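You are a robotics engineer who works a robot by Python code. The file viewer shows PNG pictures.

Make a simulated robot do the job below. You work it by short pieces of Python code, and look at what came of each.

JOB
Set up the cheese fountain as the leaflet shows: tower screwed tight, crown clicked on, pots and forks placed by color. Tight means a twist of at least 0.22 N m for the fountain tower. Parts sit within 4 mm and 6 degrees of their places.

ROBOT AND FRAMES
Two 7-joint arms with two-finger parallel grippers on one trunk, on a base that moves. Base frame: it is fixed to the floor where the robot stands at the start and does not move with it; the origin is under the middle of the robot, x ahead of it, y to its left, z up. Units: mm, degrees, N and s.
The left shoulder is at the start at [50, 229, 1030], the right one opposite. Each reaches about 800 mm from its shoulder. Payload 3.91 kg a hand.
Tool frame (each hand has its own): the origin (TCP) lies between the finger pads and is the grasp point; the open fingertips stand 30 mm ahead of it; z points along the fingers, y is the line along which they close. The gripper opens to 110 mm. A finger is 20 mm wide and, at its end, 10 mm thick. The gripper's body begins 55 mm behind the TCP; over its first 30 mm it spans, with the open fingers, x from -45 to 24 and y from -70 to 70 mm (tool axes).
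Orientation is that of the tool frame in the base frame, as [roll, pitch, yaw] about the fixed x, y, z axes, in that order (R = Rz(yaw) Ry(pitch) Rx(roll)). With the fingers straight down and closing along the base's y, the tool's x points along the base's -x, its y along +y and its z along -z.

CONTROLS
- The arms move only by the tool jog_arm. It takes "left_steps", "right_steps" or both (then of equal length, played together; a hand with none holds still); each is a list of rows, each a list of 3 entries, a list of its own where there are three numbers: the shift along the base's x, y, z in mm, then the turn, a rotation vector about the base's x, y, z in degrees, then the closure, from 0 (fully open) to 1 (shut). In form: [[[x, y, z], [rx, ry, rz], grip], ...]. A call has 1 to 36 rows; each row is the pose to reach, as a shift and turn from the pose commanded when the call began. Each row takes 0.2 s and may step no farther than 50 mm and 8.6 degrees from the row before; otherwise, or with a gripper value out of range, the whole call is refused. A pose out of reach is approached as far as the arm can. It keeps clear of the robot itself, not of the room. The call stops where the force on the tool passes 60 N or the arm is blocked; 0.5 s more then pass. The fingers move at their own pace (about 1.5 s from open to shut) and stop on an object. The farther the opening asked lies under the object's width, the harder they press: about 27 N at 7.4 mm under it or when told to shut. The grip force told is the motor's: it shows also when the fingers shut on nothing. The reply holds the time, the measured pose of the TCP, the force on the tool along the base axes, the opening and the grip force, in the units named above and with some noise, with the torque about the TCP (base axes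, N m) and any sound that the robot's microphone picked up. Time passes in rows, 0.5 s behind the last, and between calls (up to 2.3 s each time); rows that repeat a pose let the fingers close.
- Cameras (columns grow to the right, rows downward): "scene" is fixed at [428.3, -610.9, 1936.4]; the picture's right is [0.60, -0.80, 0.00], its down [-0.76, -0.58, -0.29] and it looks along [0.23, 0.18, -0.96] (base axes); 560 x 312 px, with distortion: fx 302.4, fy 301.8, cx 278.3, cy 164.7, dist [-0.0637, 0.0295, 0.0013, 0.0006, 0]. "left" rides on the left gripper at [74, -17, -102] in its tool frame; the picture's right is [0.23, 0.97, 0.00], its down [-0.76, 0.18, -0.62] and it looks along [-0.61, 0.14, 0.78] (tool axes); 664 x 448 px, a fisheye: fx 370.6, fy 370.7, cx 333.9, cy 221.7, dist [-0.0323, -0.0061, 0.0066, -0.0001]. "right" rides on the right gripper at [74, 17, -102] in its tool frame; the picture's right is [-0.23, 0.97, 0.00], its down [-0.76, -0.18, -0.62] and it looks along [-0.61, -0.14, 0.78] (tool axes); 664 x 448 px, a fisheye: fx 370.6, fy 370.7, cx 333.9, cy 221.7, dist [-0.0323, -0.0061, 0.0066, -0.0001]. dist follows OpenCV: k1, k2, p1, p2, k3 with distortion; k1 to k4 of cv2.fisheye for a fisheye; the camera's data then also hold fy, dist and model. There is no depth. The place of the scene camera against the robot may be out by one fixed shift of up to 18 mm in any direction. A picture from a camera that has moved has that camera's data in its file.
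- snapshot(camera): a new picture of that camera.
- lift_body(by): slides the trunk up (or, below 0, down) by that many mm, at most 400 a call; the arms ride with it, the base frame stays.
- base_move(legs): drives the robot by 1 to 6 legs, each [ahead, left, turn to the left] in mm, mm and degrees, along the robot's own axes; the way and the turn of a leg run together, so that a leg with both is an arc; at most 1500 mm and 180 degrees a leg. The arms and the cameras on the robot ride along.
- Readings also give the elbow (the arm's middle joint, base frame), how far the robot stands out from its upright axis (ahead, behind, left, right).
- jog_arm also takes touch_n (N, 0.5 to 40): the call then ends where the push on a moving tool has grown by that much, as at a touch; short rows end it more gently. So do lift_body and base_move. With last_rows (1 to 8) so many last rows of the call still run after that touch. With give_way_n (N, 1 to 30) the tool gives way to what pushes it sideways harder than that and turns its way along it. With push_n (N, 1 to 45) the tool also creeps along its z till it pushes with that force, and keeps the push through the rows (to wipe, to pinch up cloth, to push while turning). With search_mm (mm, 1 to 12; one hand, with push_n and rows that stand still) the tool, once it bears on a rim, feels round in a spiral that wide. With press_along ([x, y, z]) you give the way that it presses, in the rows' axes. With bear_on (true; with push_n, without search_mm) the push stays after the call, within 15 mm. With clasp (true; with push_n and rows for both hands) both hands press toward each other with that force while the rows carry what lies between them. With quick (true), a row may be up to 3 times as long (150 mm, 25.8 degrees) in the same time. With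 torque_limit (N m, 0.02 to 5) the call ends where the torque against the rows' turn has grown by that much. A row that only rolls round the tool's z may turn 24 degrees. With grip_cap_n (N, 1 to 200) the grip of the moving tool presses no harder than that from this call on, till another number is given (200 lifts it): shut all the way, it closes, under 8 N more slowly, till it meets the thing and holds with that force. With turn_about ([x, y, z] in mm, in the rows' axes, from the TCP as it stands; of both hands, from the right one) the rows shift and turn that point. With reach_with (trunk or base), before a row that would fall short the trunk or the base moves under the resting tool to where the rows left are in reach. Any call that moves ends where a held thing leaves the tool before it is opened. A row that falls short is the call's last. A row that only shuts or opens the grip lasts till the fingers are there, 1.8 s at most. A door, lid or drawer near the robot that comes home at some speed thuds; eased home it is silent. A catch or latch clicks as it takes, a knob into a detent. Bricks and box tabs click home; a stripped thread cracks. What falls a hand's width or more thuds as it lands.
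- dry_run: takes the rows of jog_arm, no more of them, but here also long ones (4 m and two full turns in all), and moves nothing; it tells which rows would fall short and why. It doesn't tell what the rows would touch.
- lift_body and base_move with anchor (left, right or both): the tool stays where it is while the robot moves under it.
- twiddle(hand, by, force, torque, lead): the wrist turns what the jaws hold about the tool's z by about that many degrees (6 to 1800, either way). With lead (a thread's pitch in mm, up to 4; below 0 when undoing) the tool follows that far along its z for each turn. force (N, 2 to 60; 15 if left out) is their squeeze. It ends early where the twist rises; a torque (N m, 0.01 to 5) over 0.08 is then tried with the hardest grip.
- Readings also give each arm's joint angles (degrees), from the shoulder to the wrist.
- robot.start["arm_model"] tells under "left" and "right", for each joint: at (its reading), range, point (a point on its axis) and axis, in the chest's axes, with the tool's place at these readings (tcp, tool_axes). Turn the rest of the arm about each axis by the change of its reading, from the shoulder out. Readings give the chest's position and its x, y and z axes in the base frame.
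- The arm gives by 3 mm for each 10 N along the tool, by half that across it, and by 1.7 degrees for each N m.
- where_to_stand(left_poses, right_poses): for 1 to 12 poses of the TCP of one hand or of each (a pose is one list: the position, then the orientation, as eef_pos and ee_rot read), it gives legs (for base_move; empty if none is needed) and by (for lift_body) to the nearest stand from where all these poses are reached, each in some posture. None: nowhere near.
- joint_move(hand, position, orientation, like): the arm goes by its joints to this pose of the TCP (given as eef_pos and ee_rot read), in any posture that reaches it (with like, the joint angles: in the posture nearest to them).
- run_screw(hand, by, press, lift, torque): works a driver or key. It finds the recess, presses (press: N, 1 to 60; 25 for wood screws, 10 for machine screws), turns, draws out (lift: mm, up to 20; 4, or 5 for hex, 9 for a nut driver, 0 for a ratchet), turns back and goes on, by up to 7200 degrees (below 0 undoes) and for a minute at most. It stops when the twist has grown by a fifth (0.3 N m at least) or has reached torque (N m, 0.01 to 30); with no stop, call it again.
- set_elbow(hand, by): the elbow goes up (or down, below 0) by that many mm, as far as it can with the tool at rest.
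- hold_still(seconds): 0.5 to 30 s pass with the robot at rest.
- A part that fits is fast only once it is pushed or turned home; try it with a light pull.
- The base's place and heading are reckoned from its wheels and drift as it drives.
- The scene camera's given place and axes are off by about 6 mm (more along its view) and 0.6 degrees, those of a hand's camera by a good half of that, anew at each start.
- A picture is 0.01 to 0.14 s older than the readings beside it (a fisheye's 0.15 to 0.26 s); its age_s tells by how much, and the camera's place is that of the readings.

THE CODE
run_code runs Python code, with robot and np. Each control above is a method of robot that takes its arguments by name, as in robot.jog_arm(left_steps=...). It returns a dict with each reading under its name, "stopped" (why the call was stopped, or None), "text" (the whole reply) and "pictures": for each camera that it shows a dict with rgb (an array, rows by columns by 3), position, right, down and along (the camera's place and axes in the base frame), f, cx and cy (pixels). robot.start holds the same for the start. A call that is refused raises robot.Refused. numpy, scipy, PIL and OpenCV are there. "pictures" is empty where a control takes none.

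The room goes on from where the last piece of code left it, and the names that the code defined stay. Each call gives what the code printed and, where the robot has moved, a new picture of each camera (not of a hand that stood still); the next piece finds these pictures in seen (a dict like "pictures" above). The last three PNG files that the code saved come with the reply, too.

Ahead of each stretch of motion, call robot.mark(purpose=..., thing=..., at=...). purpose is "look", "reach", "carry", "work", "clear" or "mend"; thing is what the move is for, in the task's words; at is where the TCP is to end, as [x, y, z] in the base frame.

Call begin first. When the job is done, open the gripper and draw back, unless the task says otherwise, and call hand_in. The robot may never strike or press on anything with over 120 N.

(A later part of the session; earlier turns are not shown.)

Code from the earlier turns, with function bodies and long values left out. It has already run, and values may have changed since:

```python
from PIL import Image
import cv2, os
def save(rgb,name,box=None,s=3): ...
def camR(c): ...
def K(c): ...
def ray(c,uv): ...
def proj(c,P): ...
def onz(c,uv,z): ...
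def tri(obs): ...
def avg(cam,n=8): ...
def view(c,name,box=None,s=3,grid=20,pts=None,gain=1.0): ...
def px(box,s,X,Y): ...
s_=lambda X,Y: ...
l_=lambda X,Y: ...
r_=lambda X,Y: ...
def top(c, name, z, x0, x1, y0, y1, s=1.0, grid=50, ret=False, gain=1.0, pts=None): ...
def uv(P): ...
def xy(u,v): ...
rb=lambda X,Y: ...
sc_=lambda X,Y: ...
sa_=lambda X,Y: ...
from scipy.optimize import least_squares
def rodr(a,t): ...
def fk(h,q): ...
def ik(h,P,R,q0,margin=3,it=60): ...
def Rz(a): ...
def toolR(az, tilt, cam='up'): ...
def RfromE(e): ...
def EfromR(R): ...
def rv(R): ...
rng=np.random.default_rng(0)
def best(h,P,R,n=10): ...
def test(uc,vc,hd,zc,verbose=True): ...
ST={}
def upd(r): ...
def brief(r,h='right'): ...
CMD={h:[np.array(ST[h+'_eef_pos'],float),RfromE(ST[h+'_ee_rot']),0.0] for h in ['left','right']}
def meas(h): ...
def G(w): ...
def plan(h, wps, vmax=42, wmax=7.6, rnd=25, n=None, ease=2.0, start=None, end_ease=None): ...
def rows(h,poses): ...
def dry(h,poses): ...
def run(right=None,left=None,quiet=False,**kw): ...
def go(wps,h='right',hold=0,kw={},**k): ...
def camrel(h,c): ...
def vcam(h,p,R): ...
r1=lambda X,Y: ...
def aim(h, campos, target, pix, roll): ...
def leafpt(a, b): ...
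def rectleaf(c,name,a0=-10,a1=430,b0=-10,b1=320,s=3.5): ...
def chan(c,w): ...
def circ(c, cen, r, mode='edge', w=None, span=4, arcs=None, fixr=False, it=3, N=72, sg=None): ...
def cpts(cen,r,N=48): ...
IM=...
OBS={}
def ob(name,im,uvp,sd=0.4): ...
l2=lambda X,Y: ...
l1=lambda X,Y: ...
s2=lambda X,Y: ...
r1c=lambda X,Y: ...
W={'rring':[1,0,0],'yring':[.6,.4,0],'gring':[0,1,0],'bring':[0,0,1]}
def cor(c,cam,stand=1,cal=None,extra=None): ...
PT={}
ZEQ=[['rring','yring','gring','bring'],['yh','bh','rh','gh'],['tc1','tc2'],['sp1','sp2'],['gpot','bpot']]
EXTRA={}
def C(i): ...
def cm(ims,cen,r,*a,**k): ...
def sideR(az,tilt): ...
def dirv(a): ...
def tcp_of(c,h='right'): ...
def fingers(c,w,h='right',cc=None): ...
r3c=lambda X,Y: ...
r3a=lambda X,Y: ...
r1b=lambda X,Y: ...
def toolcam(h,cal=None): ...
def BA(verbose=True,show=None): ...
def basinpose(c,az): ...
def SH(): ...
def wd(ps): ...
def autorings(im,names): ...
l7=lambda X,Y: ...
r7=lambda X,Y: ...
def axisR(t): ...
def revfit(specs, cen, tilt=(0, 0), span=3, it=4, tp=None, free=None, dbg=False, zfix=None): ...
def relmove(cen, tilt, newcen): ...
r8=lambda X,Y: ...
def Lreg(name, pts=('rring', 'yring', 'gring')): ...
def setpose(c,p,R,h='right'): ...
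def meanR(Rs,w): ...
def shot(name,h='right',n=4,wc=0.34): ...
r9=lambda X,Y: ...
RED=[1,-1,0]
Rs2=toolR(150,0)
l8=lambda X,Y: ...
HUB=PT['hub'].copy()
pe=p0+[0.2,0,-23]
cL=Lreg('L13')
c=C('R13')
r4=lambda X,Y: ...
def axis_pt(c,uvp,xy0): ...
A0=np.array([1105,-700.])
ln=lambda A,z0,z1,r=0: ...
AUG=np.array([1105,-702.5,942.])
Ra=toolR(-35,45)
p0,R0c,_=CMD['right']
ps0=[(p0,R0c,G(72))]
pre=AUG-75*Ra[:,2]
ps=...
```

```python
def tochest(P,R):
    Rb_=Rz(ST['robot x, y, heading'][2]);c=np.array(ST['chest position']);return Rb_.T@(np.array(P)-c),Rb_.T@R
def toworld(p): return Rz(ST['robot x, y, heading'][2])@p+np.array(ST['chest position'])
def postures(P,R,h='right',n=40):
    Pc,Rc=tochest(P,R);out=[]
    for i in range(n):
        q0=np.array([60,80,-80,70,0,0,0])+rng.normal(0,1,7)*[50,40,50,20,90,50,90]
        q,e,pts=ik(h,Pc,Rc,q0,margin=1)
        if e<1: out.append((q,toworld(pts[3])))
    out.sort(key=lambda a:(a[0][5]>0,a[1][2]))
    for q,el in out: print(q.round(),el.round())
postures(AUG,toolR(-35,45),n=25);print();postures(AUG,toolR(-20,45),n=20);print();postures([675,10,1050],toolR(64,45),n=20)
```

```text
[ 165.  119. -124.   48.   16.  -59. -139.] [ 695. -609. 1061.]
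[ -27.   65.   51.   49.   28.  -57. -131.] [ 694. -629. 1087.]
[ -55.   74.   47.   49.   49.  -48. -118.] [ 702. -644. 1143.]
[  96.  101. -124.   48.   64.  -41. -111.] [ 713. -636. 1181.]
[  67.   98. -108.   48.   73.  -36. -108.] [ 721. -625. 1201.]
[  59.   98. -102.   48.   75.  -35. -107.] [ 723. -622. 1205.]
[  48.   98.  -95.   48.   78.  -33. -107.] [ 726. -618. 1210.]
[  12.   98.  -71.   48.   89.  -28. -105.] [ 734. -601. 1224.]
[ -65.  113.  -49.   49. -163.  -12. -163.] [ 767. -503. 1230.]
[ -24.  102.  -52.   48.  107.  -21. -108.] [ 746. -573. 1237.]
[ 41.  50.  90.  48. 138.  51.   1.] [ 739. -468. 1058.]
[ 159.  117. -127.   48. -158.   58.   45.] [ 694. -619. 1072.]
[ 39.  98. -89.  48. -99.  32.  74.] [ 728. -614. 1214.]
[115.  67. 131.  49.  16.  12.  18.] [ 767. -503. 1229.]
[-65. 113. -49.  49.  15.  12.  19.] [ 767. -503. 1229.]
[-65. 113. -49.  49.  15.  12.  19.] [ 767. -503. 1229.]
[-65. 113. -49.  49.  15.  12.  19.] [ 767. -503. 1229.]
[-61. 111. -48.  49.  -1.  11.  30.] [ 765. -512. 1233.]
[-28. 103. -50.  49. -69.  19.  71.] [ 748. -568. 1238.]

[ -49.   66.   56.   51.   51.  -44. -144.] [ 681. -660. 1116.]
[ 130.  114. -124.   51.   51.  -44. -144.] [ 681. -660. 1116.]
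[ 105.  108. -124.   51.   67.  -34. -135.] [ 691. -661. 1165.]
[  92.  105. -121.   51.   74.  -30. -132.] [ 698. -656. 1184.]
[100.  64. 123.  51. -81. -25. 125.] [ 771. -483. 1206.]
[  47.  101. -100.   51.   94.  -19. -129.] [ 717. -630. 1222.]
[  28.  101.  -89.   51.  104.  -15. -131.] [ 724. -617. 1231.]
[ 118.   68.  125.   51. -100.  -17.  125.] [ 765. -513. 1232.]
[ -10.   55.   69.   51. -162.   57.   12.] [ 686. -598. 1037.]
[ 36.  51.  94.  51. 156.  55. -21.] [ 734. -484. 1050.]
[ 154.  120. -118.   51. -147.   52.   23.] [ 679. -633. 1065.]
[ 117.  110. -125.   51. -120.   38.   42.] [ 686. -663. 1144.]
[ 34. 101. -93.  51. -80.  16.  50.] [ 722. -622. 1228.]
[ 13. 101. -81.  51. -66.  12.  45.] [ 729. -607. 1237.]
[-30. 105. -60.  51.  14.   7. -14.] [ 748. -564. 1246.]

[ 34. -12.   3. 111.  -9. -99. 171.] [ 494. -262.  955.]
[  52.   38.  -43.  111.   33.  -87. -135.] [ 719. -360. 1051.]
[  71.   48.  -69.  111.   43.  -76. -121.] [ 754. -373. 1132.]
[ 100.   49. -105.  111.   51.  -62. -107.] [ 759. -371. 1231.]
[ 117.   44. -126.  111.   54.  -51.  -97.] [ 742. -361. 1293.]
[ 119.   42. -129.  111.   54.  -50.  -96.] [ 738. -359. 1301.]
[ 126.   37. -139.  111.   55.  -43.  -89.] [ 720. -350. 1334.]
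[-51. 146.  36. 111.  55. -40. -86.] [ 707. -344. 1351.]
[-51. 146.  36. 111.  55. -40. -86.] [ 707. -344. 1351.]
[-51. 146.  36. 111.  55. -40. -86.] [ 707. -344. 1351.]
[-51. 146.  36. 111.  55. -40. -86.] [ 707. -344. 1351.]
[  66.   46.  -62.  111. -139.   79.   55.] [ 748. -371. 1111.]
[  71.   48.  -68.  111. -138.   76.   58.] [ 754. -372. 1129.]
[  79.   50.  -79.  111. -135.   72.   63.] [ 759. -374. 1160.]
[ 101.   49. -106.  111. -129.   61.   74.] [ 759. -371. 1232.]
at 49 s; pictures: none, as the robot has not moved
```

```python
def trial(az,t,mid,show=True):
    Ra=toolR(az,t);pre=AUG-75*Ra[:,2]
    ps=ps0+plan('right',[(p0+[0,0,75],R0c,G(72))]+mid+[(pre,Ra,G(56))],start=ps0[-1],vmax=42,rnd=25,ease=3)
    full=ps+[(AUG,Ra,G(56)),(AUG+[0,0,120],Ra,G(56))]
    print(az,t,len(ps),end=' ')
    if len(full)<=36: dry('right',full)
    return ps
for az,t in [(-35,40),(-30,38),(-35,45)]:
    trial(az,t,[([770,-200,1020],toolR(85,0),G(70)),([920,-540,1030],toolR(5,10),G(60))])
    trial(az,t,[([800,-200,1020],toolR(75,15),G(70)),([950,-560,1030],toolR(-10,25),G(60))])
```

```text
-35 40 32 34 rows: right hand would fall short: row 30, 31, 32, 33, 34 (row 30: the arm is stretched; short by 15.0 mm and 182.0 degrees; another posture of the arm reaches the last pose; with reach_with the robot looks for a place from which the rows are in reach)
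-35 40 32 34 rows: right hand would fall short: row 30, 31, 32, 33, 34 (row 30: joint 7 at its end (1 is at the shoulder); short by 16.0 mm and 161.0 degrees; another posture of the arm reaches the last pose; with reach_with the robot looks for a place from which the rows are in reach)
-30 38 31 33 rows: every row is in reach
-30 38 32 34 rows: every row is in reach
-35 45 32 34 rows: right hand would fall short: row 30, 31, 32, 33, 34 (row 30: joint 7 at its end (1 is at the shoulder); short by 13.0 mm and 169.0 degrees; another posture of the arm reaches the last pose; with reach_with the robot looks for a place from which the rows are in reach)
-35 45 32 34 rows: right hand would fall short: row 30, 31, 32, 33, 34 (row 30: joint 7 at its end (1 is at the shoulder); short by 15.0 mm and 158.0 degrees; another posture of the arm reaches the last pose; with reach_with the robot looks for a place from which the rows are in reach)
at 49 s; pictures: scene
```

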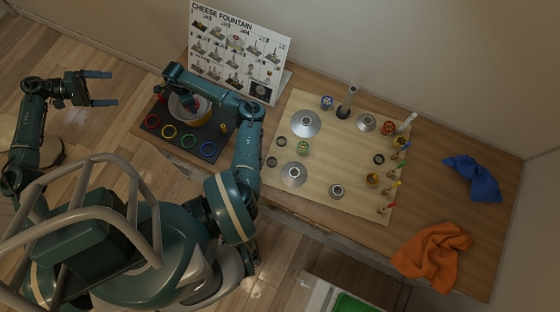

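```python
def rows(h,poses):
    p0,R0,_=CMD[h];out=[];prev=np.zeros(3)
    for p,R,g in poses:
        v=rv(R@R0.T);a=np.linalg.norm(v)
        if a>90:
            v2=v*(a-360)/a
            if np.linalg.norm(v2-prev)<np.linalg.norm(v-prev): v=v2
        prev=v;out.append([[float(x) for x in p-p0],[float(x) for x in v],float(np.clip(g,0,1))])
    return out
def do(ps,extra=[],h='right',**kw):
    chk=ps+extra
    if len(chk)>36: chk=chk[1:-1:2]+[chk[-1]]
    d=dry(h,chk)
    if 'every row' not in d['text']: raise RuntimeError('not in reach')
    if len(ps)>36:
        run(**{h:ps[:len(ps)-30]},quiet=True);ps=ps[-30:]
    return run(**{h:ps},**kw)
Ra=toolR(-34,42)
ps=trial(-34,42,[([790,-200,1020],toolR(80,10),G(70)),([935,-555,1035],toolR(-5,22),G(60))])
d=dry('right',ps+[(AUG,Ra,G(56))])
if 'every row' in d['text']:
    robot.mark(purpose='clear',thing='seal ring',at=[float(a) for a in p0+[0,0,75]])
    run(right=ps[:1],quiet=True)
    robot.mark(purpose='reach',thing='auger',at=[float(a) for a in AUG])
    r=run(right=ps[1:]);c=shot('R14');view(c,'a.png',(0,0,664,330),2.5,pts=proj(c,ln(AUG,807,980)))
```

```text
-34 42 31 33 rows: every row is in reach
32 rows: every row is in reach
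t 55.7 stop None pos [1061.5 -674.9  999.8] rot [-180.   -41.8  -34. ] F [-0.3  0.3 -0.6] T [0.01, -0.01, -0.03] w 56.4 g 0.0
  q [  45.  112.  -84.   71. -107.   43.   78.] elbow [ 687. -655. 1271.] chest [ 238.  -389.6 1197.9]
  > right joints allow a turn about the tool's z of: [100.0, -250.0]
  err [-1.9 -0.5  2.1] [0.1 0.2 0. ]
R14 tcp [1062.  -674.4  998.4] cam-cmd [-2.3  0.5  0.1] eef-cmd [-1.9 -0.5  2.1] [0.2 0.3 0.1] [0.1 0.2 0. ]
at 56 s; pictures: scene, right, a.png
```

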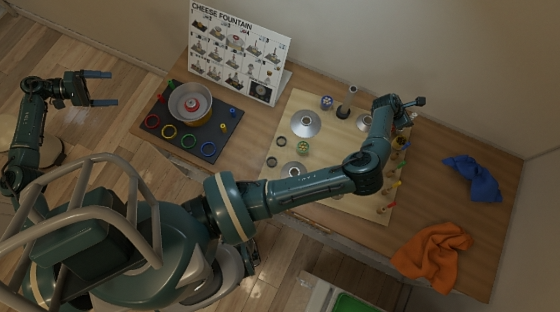

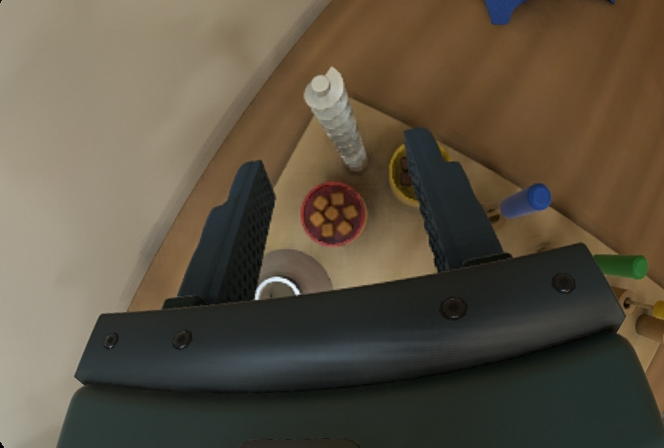

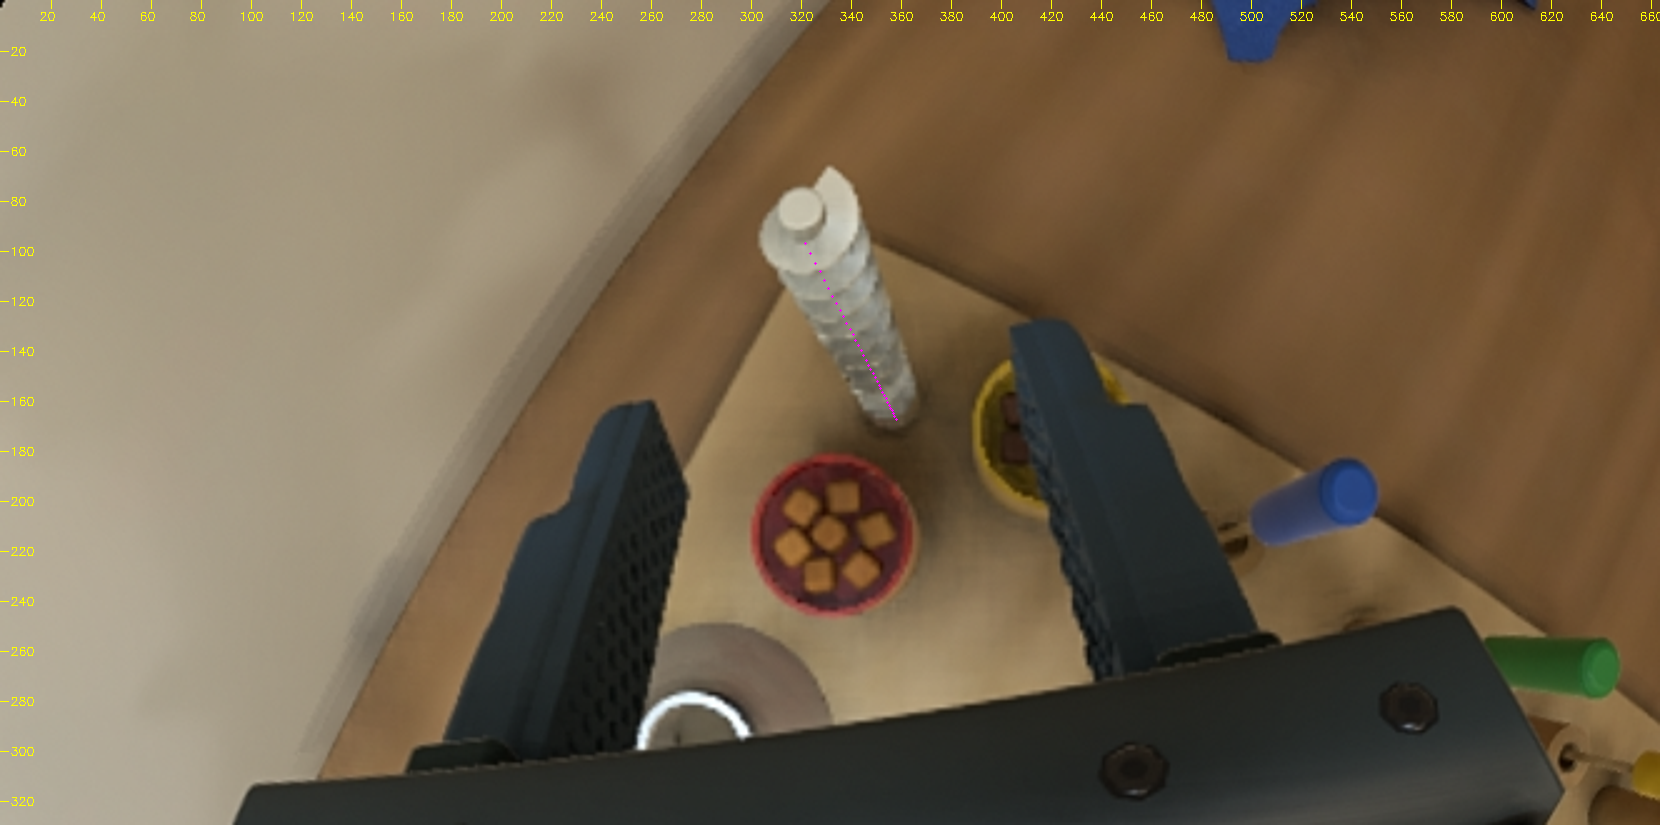

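```python
c=C('R14');r14=lambda X,Y:px((0,0),2.5,X,Y)
f=circ(c,PT['rpot'],22.5,'ridge',[1,0,0],span=3);print(f['cen'],f['r'],f['res']);ob('rpot','R14',f['uv'],0.4)
ob('augtop','R14',r14(802,208),0.4);ob('augtop','S0',px((380,100),20,705,280),1.0)
ob('bftop','R14',r14(1349,491),0.5);ob('bftop','S0',s2(1229,547),0.5)
ob('gftop','R14',r14(1600,668),0.7);ob('gftop','S0',s2(1193,702),0.5)
ob('bfh','R14',r14(1237,543),0.8);ob('gfh','R14',r14(1570,758),0.8);ob('gfh','S0',s2(1103,772),0.4);ob('gfh','R9',r9(1503,583),0.6)
ob('sp3','R9',px((260,40),4,1503,317),0.7)
f=circ(C('R9'),[868,-722,838],24,'edge',None,span=4,arcs=[(-130,150)]);print('crown',f['cen'],f['r'],f['res']);ob('crown','R9',f['uv'],0.6);ob('crown','S0',s2(941,831),0.5)
BA(show=['augtop','bftop','gftop','bfh','gfh','rpot','ypot','crown','sp3','smalltop','hub','towertop'])
c=C('R14');print(EXTRA['R14'])
for zt in [980,984,988]: print(onz(c,r14(802,208),zt))
view(c,'a.png',(280,50,400,190),9,pts=np.r_[proj(c,ln(PT['augtop'],807,985)),proj(c,cpts(PT['augtop'],4.5,16)),proj(c,cpts(PT['augtop']-[0,0,150],10.5,24)),proj(c,cpts(PT['augtop']-[0,0,80],10.5,24))])
```

```text
[1083.7 -660.5  853.8] 24.3317392929799 0.4201424822084512
crown [ 866.4 -719.3  838. ] 24.074774067355197 0.464047948114807
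S0 rms 0.61 [('gfh', [-4.5, 0.8])]; L0 rms 0.26 []; R0 rms 0.20 []; R1 rms 0.25 []; L1 rms 0.23 []; L2 rms 0.25 []; R2 rms 0.28 []; R3 rms 0.18 []; L7 rms 0.09 []; R7 rms 0.42 [('pin', [0.2, -1.0])]; L8 rms 0.16 []; R8 rms 0.60 [('hub', [0.3, 1.2])]; R11 rms 0.37 []; R14 rms 12.52 [('bfh', [-1.4, 0.2]), ('gfh', [-43.3, 0.1])]; R9 rms 0.44 []; 
fing [ 1.6  0.   0.8 -0.5 -1.5  0.  -1.8 -1.  -0.3  1.4  1.1  0.3  1.  -2. ]
scene [-5.15, 9.66, -4.32, -0.39, -0.09, 0.22] +- [4.67, 6.3, 1.7, 0.3, 0.21, 0.07]
left [0.16, 2.08, -7.73, -0.02, -0.16, -0.2] +- [0.9, 0.97, 0.84, 0.11, 0.1, 0.09]
right [0.43, -0.45, -0.65, 0.52, 0.28, 0.18] +- [0.25, 0.59, 0.66, 0.09, 0.07, 0.06]
stand0 [6.67, -5.75, 0.2] +- [0.9, 1.38, 0.12]
fing [2.65, 30.11, 9.48] +- [0.22, 0.85, 0.15]
augtop [1113.3 -706.5  969. ] [ 7.6  2.7 16.2]
bfh [ 999.8 -743.7  859.5] [0.8 0.8 1.1]
bftop [1005.7 -745.1  956.7] [0.9 1.2 2.7]
crown [ 865.2 -721.3  839.2] [3.3 2.2 5.2]
gfh [ 905.3 -751.1  879.3] [0.9 0.7 1.2]
gftop [ 933.4 -768.1  955.8] [1.3 1.2 2. ]
hub [675.5  10.1 892.8] [0.5 0.5 0.8]
rpot [1083.6 -659.4  854.3] [0.8 0.6 1.1]
smalltop [1064.5 -576.2  836.7] [1.9 0.8 1.5]
sp3 [ 957.2 -701.4  822.1] [1.3 1.  1.4]
towertop [1040.5 -475.7 1001.2] [2.5 1.1 2.3]
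ypot [1060.8 -729.3  854.3] [1.5 1.2 1.1]
[-0.7  0.4  1.1  0.   0.  -0. ]
[1108.2 -704.7  980. ]
[1106.4 -704.   984. ]
[1104.5 -703.4  988. ]
at 56 s; pictures: a.png
```

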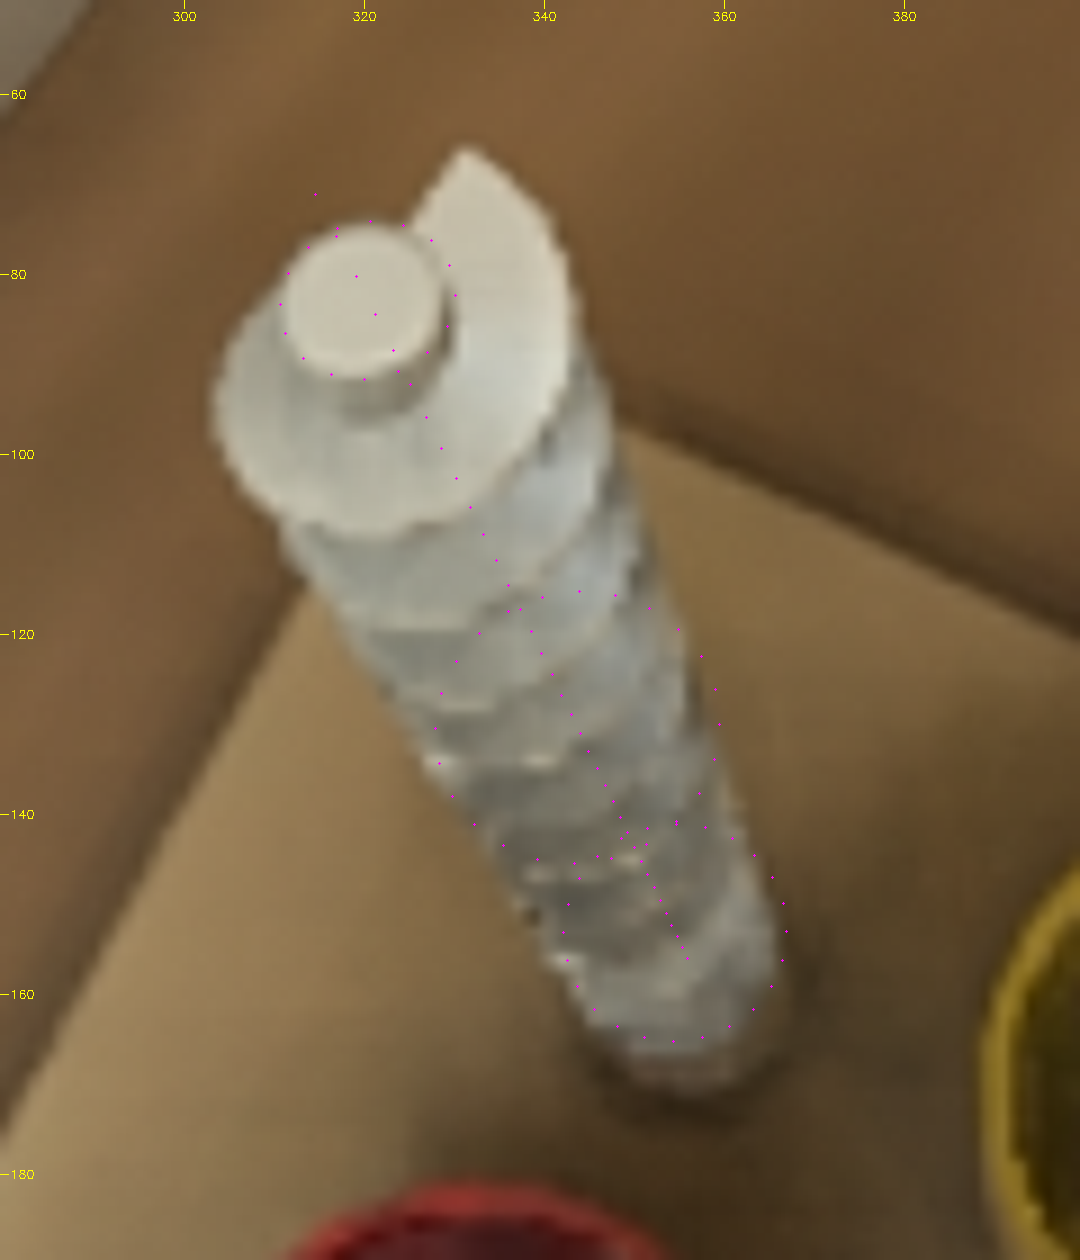

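```python
for k in [('gfh','R14'),('augtop','R14'),('augtop','S0')]: OBS.pop(k)
ob('yfh','R14',r14(1570,758),0.8);ob('yfh','S0',s2(1070,920),0.4);PT.pop('gfh');PT.pop('augtop')
ZEQ.append(['bfh','gfh','yfh']);ZEQ.append(['bftop','gftop'])
BA(show=['bftop','gftop','bfh','gfh','yfh','rpot','ypot','crown','sp3','smalltop','hub','towertop'])
c=C('R14');print(EXTRA['R14'])
for zt in [980,984,988]: print(onz(c,r14(802,208),zt))
print('foot near edge',onz(c,(356.5,171.3),807),'flight',onz(c,(354,155.5),834))
A1=np.array([1106,-703.3,984])
view(c,'a.png',(280,50,400,190),9,pts=np.r_[proj(c,cpts(A1,4.5,16)),proj(c,cpts([A1[0],A1[1],807],7,24)),proj(c,cpts([A1[0],A1[1],834],10.5,24)),proj(c,cpts(A1-[0,0,80],10.5,24))])
```

```text
S0 rms 0.20 []; L0 rms 0.25 []; R0 rms 0.19 []; R1 rms 0.25 []; L1 rms 0.23 []; L2 rms 0.24 []; R2 rms 0.26 []; R3 rms 0.16 []; L7 rms 0.10 []; R7 rms 0.42 [('pin', [0.2, -1.0])]; L8 rms 0.17 []; R8 rms 0.59 [('hub', [0.3, 1.2])]; R11 rms 0.36 []; R14 rms 0.70 [('bfh', [-2.2, 0.3])]; R9 rms 0.24 []; 
fing [ 1.4  0.1  0.5 -0.4 -1.3  0.1 -1.7 -1.1 -0.2  1.3  0.9  0.4  0.8 -1.8]
scene [-3.55, 5.68, -5.6, -0.2, -0.03, 0.26] +- [4.63, 6.17, 1.61, 0.3, 0.21, 0.07]
left [0.2, 2.2, -7.9, -0.02, -0.19, -0.19] +- [0.9, 0.97, 0.84, 0.11, 0.1, 0.09]
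right [0.39, -0.94, -0.86, 0.58, 0.26, 0.21] +- [0.25, 0.59, 0.66, 0.09, 0.07, 0.05]
stand0 [6.39, -5.78, 0.2] +- [0.9, 1.39, 0.12]
fing [2.82, 30.78, 9.54] +- [0.22, 0.85, 0.15]
bfh [1000.  -744.   859.5] [0.8 0.8 1.1]
bftop [1005.8 -745.6  957.7] [0.8 0.9 1.8]
crown [ 868.  -722.   834.7] [3.3 2.2 5.2]
gfh [ 928.5 -765.4  859.5] [1.1 1.  1.1]
gftop [ 934.1 -768.2  957.7] [1.2 1.1 1.8]
hub [675.3  10.3 892.7] [0.5 0.5 0.8]
rpot [1083.6 -659.8  854.1] [0.8 0.6 1.1]
smalltop [1064.9 -576.3  836.5] [1.9 0.8 1.5]
sp3 [ 955.9 -700.   823.1] [1.3 1.  1.5]
towertop [1041.1 -475.8 1000.9] [2.5 1.1 2.3]
yfh [ 857.2 -790.1  859.5] [1.1 1.  1.1]
ypot [1061.2 -729.6  854.1] [1.5 1.2 1.1]
[-0.5  0.3  0.6  0.   0.  -0. ]
[1108.6 -705.3  980. ]
[1106.7 -704.7  984. ]
[1104.9 -704.   988. ]
foot near edge [1103.  -697.9  807. ] flight [1108.6 -704.1  834. ]
at 56 s; pictures: a.png
```

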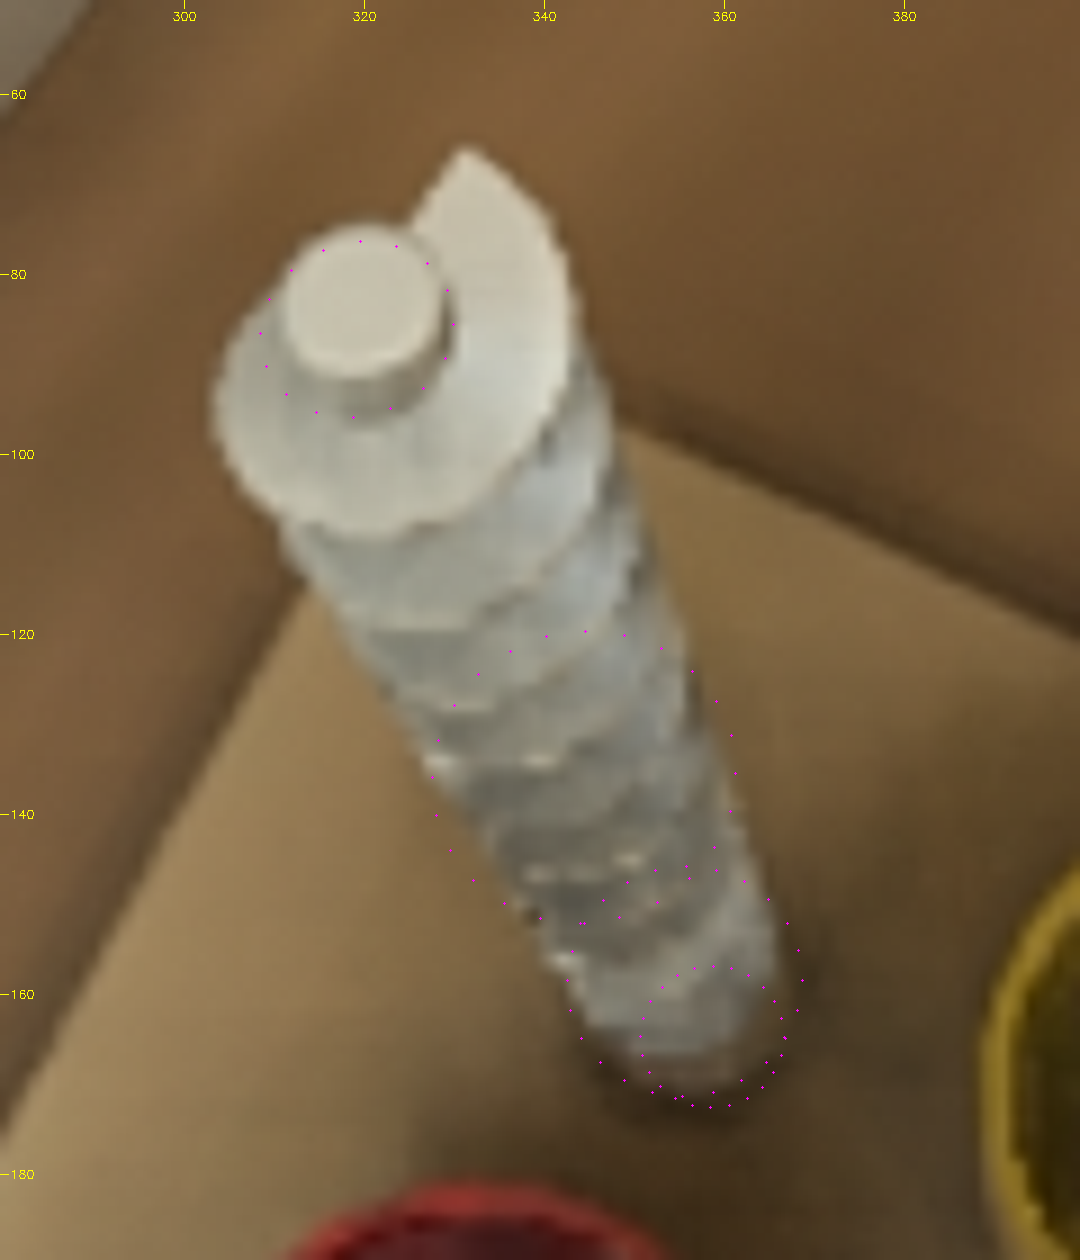

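```python
AUG=np.array([1108,-704.3,944.]);pg=AUG+[1.3,0,-0.7]
ps=plan('right',[(pg,Ra,G(40))],vmax=12,ease=2,end_ease=3)
r=do(ps);c=shot('R15')
p,R=c['tcp']
for zt in [978,981,984]: pass
view(c,'a.png',(240,20,440,300),5,pts=np.r_[proj(c,cpts([AUG[0],AUG[1],981],4,16)),proj(c,cpts([AUG[0],AUG[1],944],9.5,24))])
```

```text
9 rows: every row is in reach
t 58.1 stop None pos [1108.4 -705.3  941.9] rot [179.8 -41.9 -34. ] F [-0.3  1.   0. ] T [0.02, 0.03, 0.03] w 39.8 g 0.1
  q [ 46.  97. -93.  44. -91.  33.  62.] elbow [ 730. -609. 1209.] chest [ 238.  -389.6 1197.9]
  > right joints allow a turn about the tool's z of: [110.0, -230.0]
  err [-0.9 -1.  -1.4] [-0.1  0.2 -0.1]
R15 tcp [1108.5 -704.5  942.4] cam-cmd [-1.5  0.3 -1.4] eef-cmd [-0.9 -1.  -1.4] [ 0.1  0.1 -0.1] [-0.1  0.2 -0.1]
at 58 s; pictures: scene, right, a.png
```

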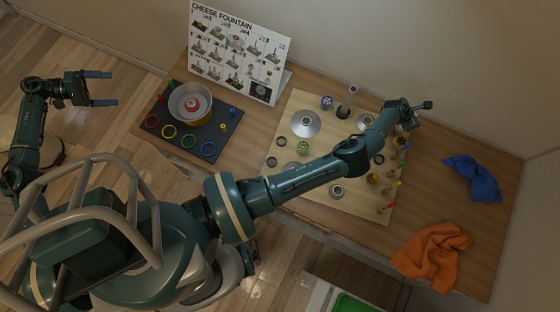

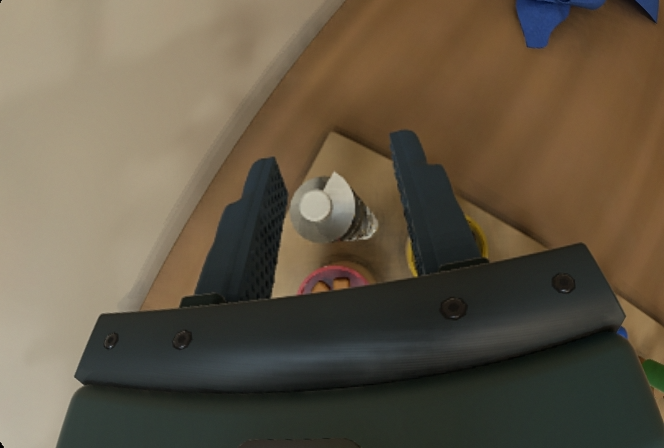

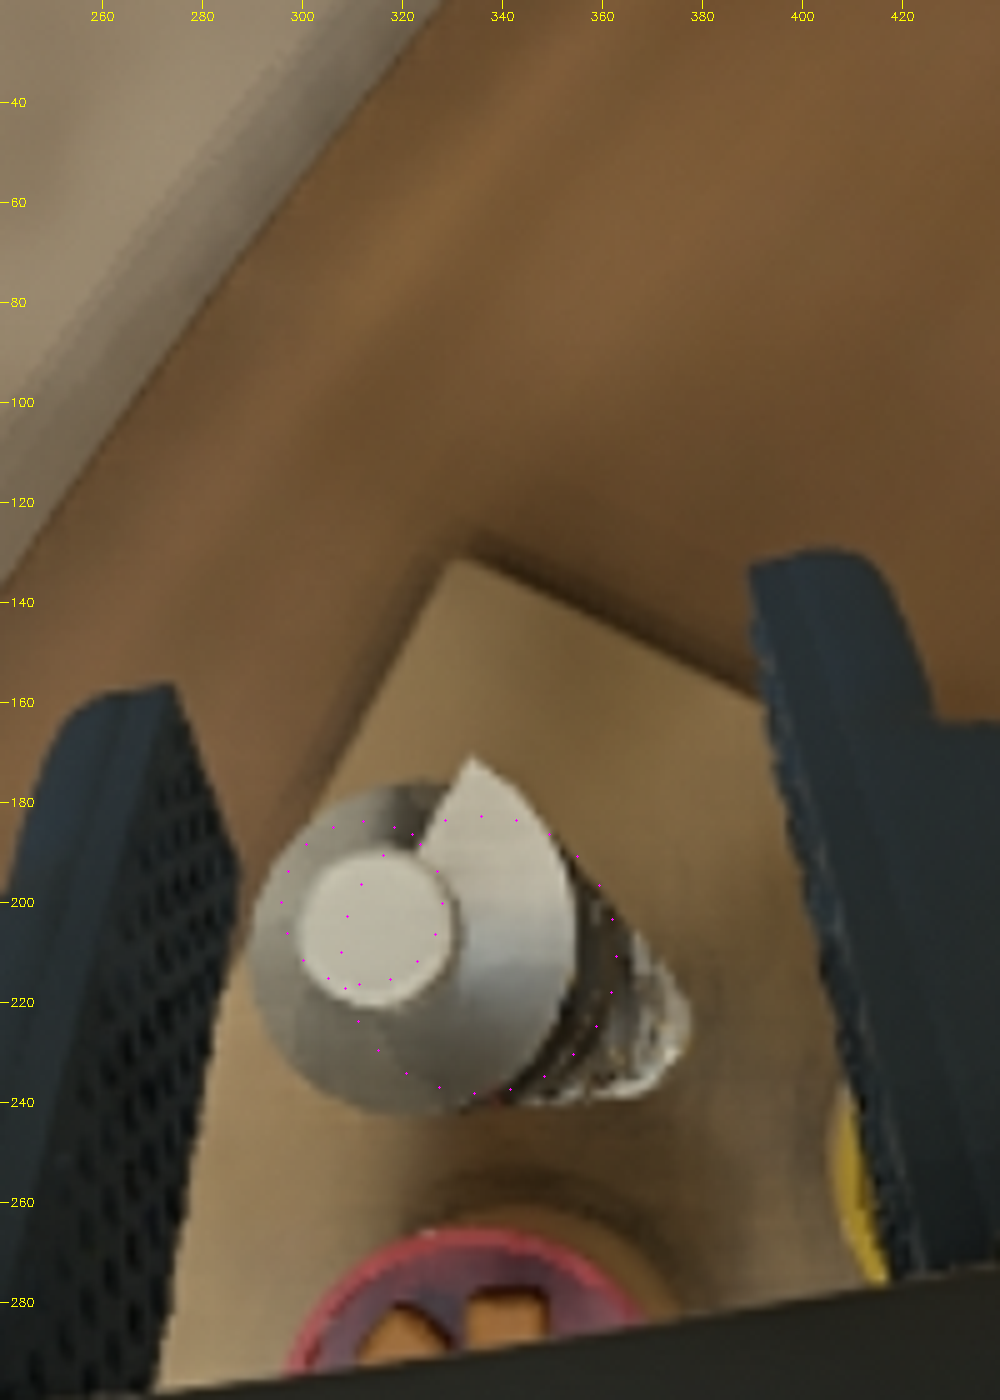

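```python
T=tri([(C('R14'),r14(802,208)),(C('R15'),px((240,20),5,376,930))]);print(T)
p,R=C('R15')['tcp'];print('top in tool',R.T@(T[0]-p), 'lateral',R[:,1]@(T[0]-p))
dl=R[:,1]*(R[:,1]@(T[0]-p))
pg2=pg+(dl if np.linalg.norm(dl)<3 else 0)
r=run(right=[(pg2,Ra,G(28)),(pg2,Ra,G(28)),(pg2,Ra,1.0),(pg2,Ra,1.0),(pg2,Ra,1.0)],grip_cap_n=20);c=shot('R16')
view(c,'a.png',(240,100,440,300),5)
```

```text
(array([1105.4, -704.3,  986.5]), [array([0.3, 0. ]), array([-0.6, -0. ])])
top in tool [ 27.5   1.6 -34.6] lateral 1.5724380969363285
t 59.8 stop None pos [1107.9 -706.2  944. ] rot [-179.9  -41.9  -34.1] F [-0.3 -0.1  0.6] T [0.02, -0.01, -0.01] w 17.9 g 18.1
  q [ 46.  97. -93.  44. -90.  33.  62.] elbow [ 727. -612. 1210.] chest [ 238.  -389.6 1197.9]
  > right joints allow a turn about the tool's z of: [110.0, -230.0]
  err [-0.5 -0.6  0.7] [ 0.1  0.  -0. ]
R16 tcp [1108.1 -705.5  943.1] cam-cmd [-0.5  0.9 -1.3] eef-cmd [-0.5 -0.6  0.7] [ 0.2  0.  -0. ] [ 0.1  0.  -0. ]
at 60 s; pictures: scene, right, a.png
```

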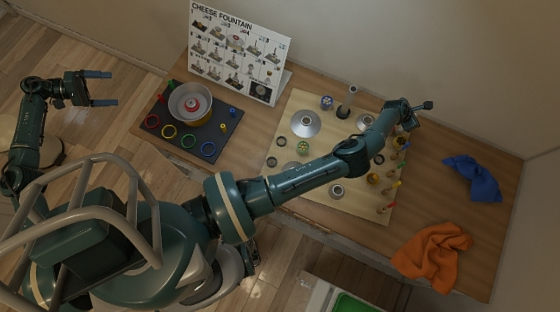

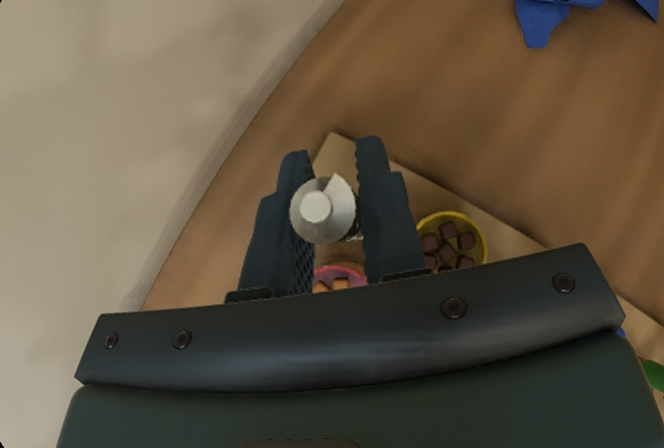

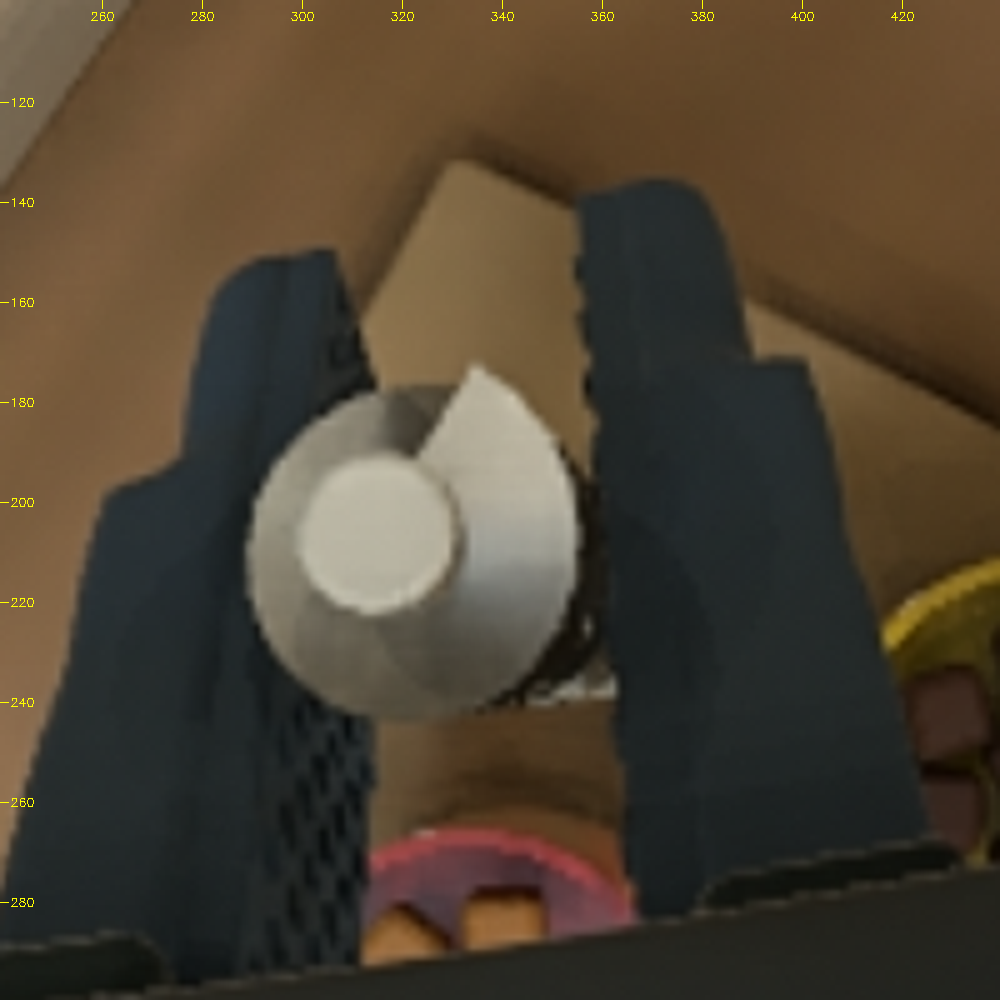

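```python
HUB=PT['hub'].copy()
p,R=C('R16')['tcp'];foot_t=R.T@(np.array([1106,-704.8,807])-p);print(foot_t)
def held(t,cen,az,tilt): R=toolR(az,tilt);return np.array(cen,float)-R@t,R
f0=CMD['right'][0]+Ra@foot_t
wp=[held(foot_t,f0+[0,0,85],-34,42),held(foot_t,[990,-620,935],-10,42),held(foot_t,[890,-440,940],25,42),held(foot_t,[790,-190,945],55,42),held(foot_t,[HUB[0],HUB[1],945],64,42),held(foot_t,[HUB[0],HUB[1],919],64,42)]
ps=plan('right',wp,vmax=40,rnd=22,ease=3);print(wd(ps))
robot.mark(purpose='carry',thing='auger',at=[float(a) for a in held(foot_t,HUB,64,42)[0]])
r=do(ps);c=shot('R17')
IM['L17']=('left',1,avg('left',10));cL=Lreg('L17')
view(cL,'b.png',(270,40,470,170),7,pts=np.r_[proj(cL,cpts(HUB,19)),proj(cL,ln(HUB,909,1100))])
view(c,'a.png',(240,100,440,300),5,pts=np.r_[proj(c,cpts(HUB,19.5)),proj(c,cpts(HUB-[0,0,16],30))])
```

```text
[-92.5   0.7  99.8]
[578, 575, 570, 553, 518, 482, 447, 417, 392, 369, 348, 330, 314, 302, 293, 288, 286, 288, 294, 301, 308, 318, 332, 349, 368, 381, 384, 385]
28 rows: every row is in reach
t 65.8 stop None pos [ 676.6   11.  1055.2] rot [-179.8  -42.1   63.8] F [ 0.1  0.3 -0.4] T [-0.01, 0.01, 0.04] w 18.1 g 17.9
  q [  61.   42.  -53.  110. -139.   85.   50.] elbow [ 739. -355. 1090.] chest [ 238.1 -389.5 1193.9]
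  > right joints allow a turn about the tool's z of: [150.0, -240.0]
  err [ 1.1 -1.4  0.1] [ 0.2  0.1 -0.1]
R17 tcp [ 675.9   11.9 1054.9] cam-cmd [ 0.1 -0.2 -0.6] eef-cmd [ 1.1 -1.4  0.1] [ 0.1  0.  -0.2] [ 0.2  0.1 -0.1]
at 66 s; pictures: scene, right, b.png, a.png
```

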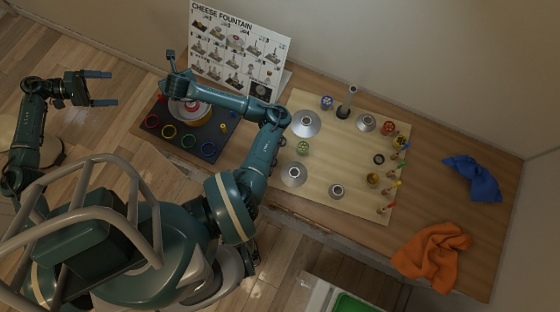

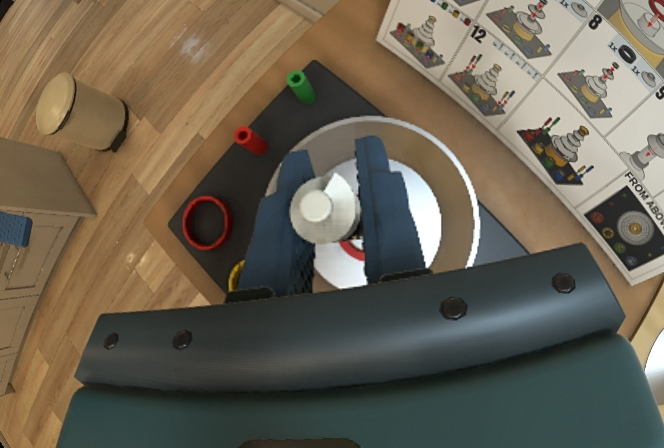

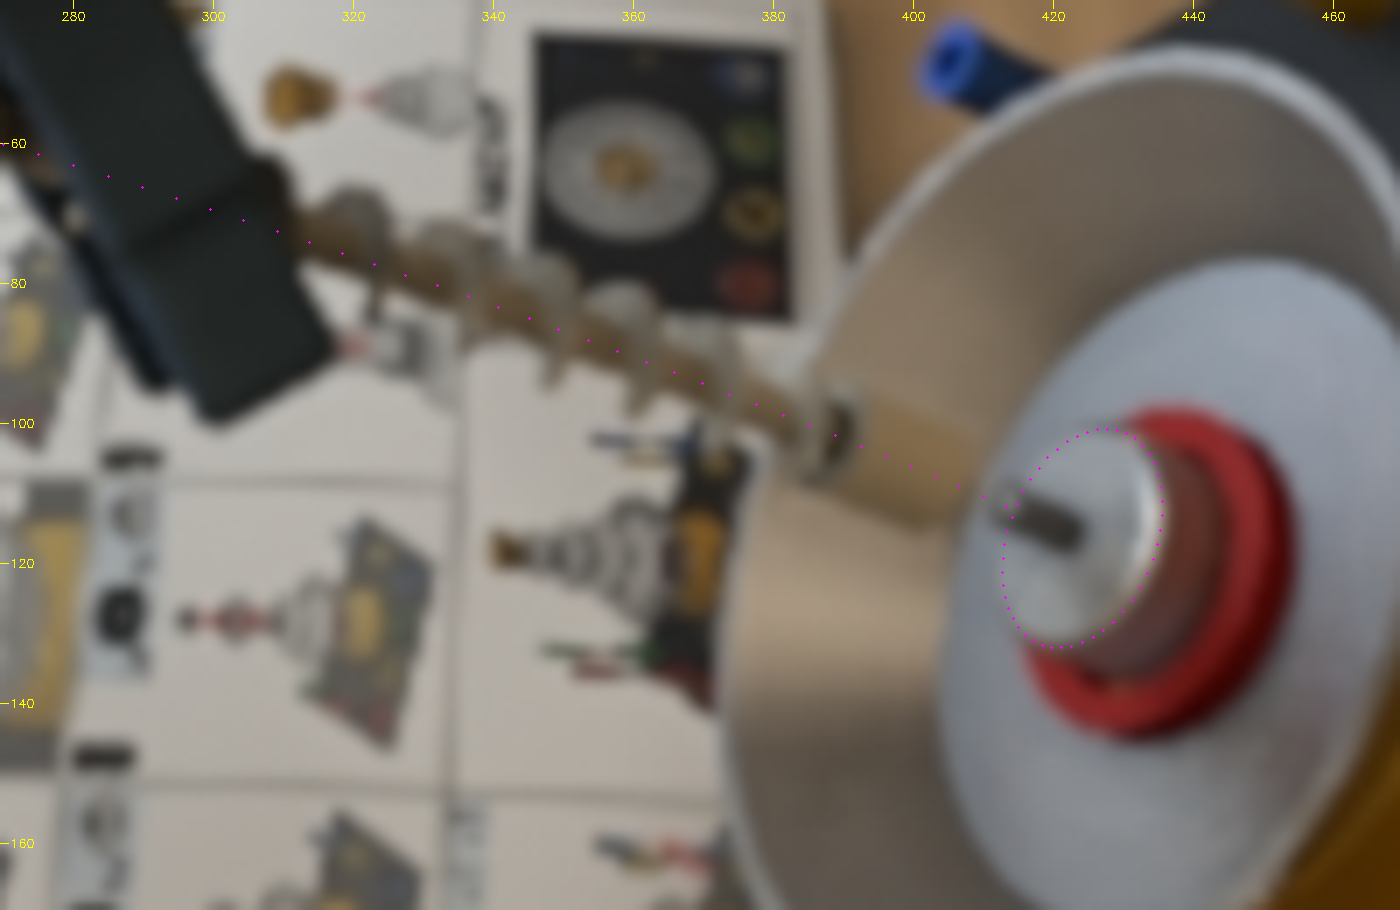

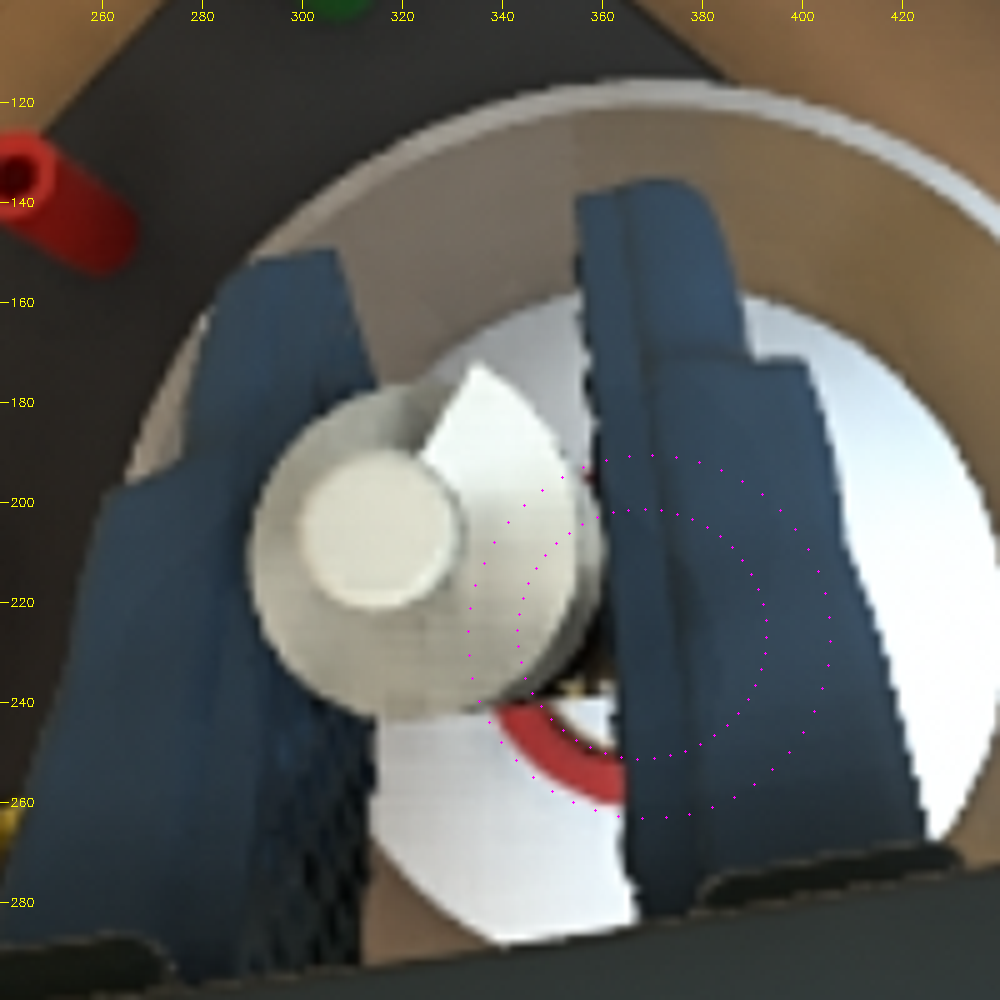

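```python
def side(c,cen,name,w=30,z0=880,z1=1000,s=10,az=None,gain=None,ret=False):
    d=np.array(cen[:2])-c['position'][:2];d/=np.linalg.norm(d);rt=np.array([d[1],-d[0],0])
    A,Z=np.meshgrid((np.arange(2*w*s+1)-w*s)/s,z1-np.arange(int((z1-z0)*s)+1)/s)
    P=np.array([cen[0],cen[1],0])+A.reshape(-1,1)*rt+Z.reshape(-1,1)*np.array([0,0,1.])
    m=proj(c,P).reshape(A.shape+(2,)).astype(np.float32);a=cv2.remap(c['rgb'].astype(np.float32),m[...,0],m[...,1],cv2.INTER_CUBIC)
    if ret: return a,rt
    lo,hi=np.percentile(a,[0.5,99.5]);a=np.clip((a-lo)/(hi-lo)*255,0,255).astype(np.uint8).copy()
    for zz in range(int(np.ceil(z0/10)*10),int(z1),10):
        Y=int((z1-zz)*s);cv2.putText(a,str(zz),(0,Y+4),0,0.4,(255,255,0),1)
        for k in range(-(w//5)*5+5,w,5): cv2.circle(a,(int((w+k)*s),Y),2 if k==0 else 1,(255,0,255),-1)
    Image.fromarray(a).save(name);print('right of picture =',rt.round(2).tolist());return rt
def Rreg(name,obs,sp=.8,sr=.1):
    f=lambda e:np.r_[np.concatenate([(proj(cor(IM[name][2],'right',extra=e),P)-u)/0.35 for P,u in obs]),e/[sp,sp,sp,sr,sr,sr]]
    o=least_squares(f,np.zeros(6));EXTRA[name]=o.x;print('reg',o.x.round(2).tolist(),(o.fun[:-6]*0.35).round(1));return C(name)
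rtL=side(cL,HUB,'a.png',30,880,1010,9)
c=C('R17')
f1=circ(c,PT['rring'],27.3,'ridge',W['rring'],span=4);f2=circ(c,PT['rh'],4.2,'out',[1,0,0],span=2.5);f3=circ(c,PT['gh'],4.2,'out',[0,1,0],span=2.5)
print(f1['cen']-PT['rring'],f2['cen']-PT['rh'],f3['cen']-PT['gh'])
c=Rreg('R17',[(PT['rring'],f1['uv']),(PT['rh'],f2['uv']),(PT['gh'],f3['uv'])])
p,R=c['tcp'];dp=c['position']-cor(IM['R17'][2],'right')['position']
print('foot by kinematics',p+dp+R@foot_t-HUB)
S17=avg('scene',10);IM['S17']=('scene',1,S17);view(C('S17'),'b.png',(160,70,230,135),14,pts=proj(C('S17'),ln(HUB,893,1100)))
```

```text
right of picture = [-0.45, -0.89, 0.0]
[ 0.9 -1.9  0. ] [ 0.7 -2.1  0. ] [ 0.3 -2.   0. ]
reg [-0.8, -0.6, -0.47, -0.06, 0.09, -0.0] [-0.   0.  -0.2 -0.1  0.  -0. ]
foot by kinematics [ 0.   0.5 26.7]
at 66 s; pictures: a.png, b.png
```

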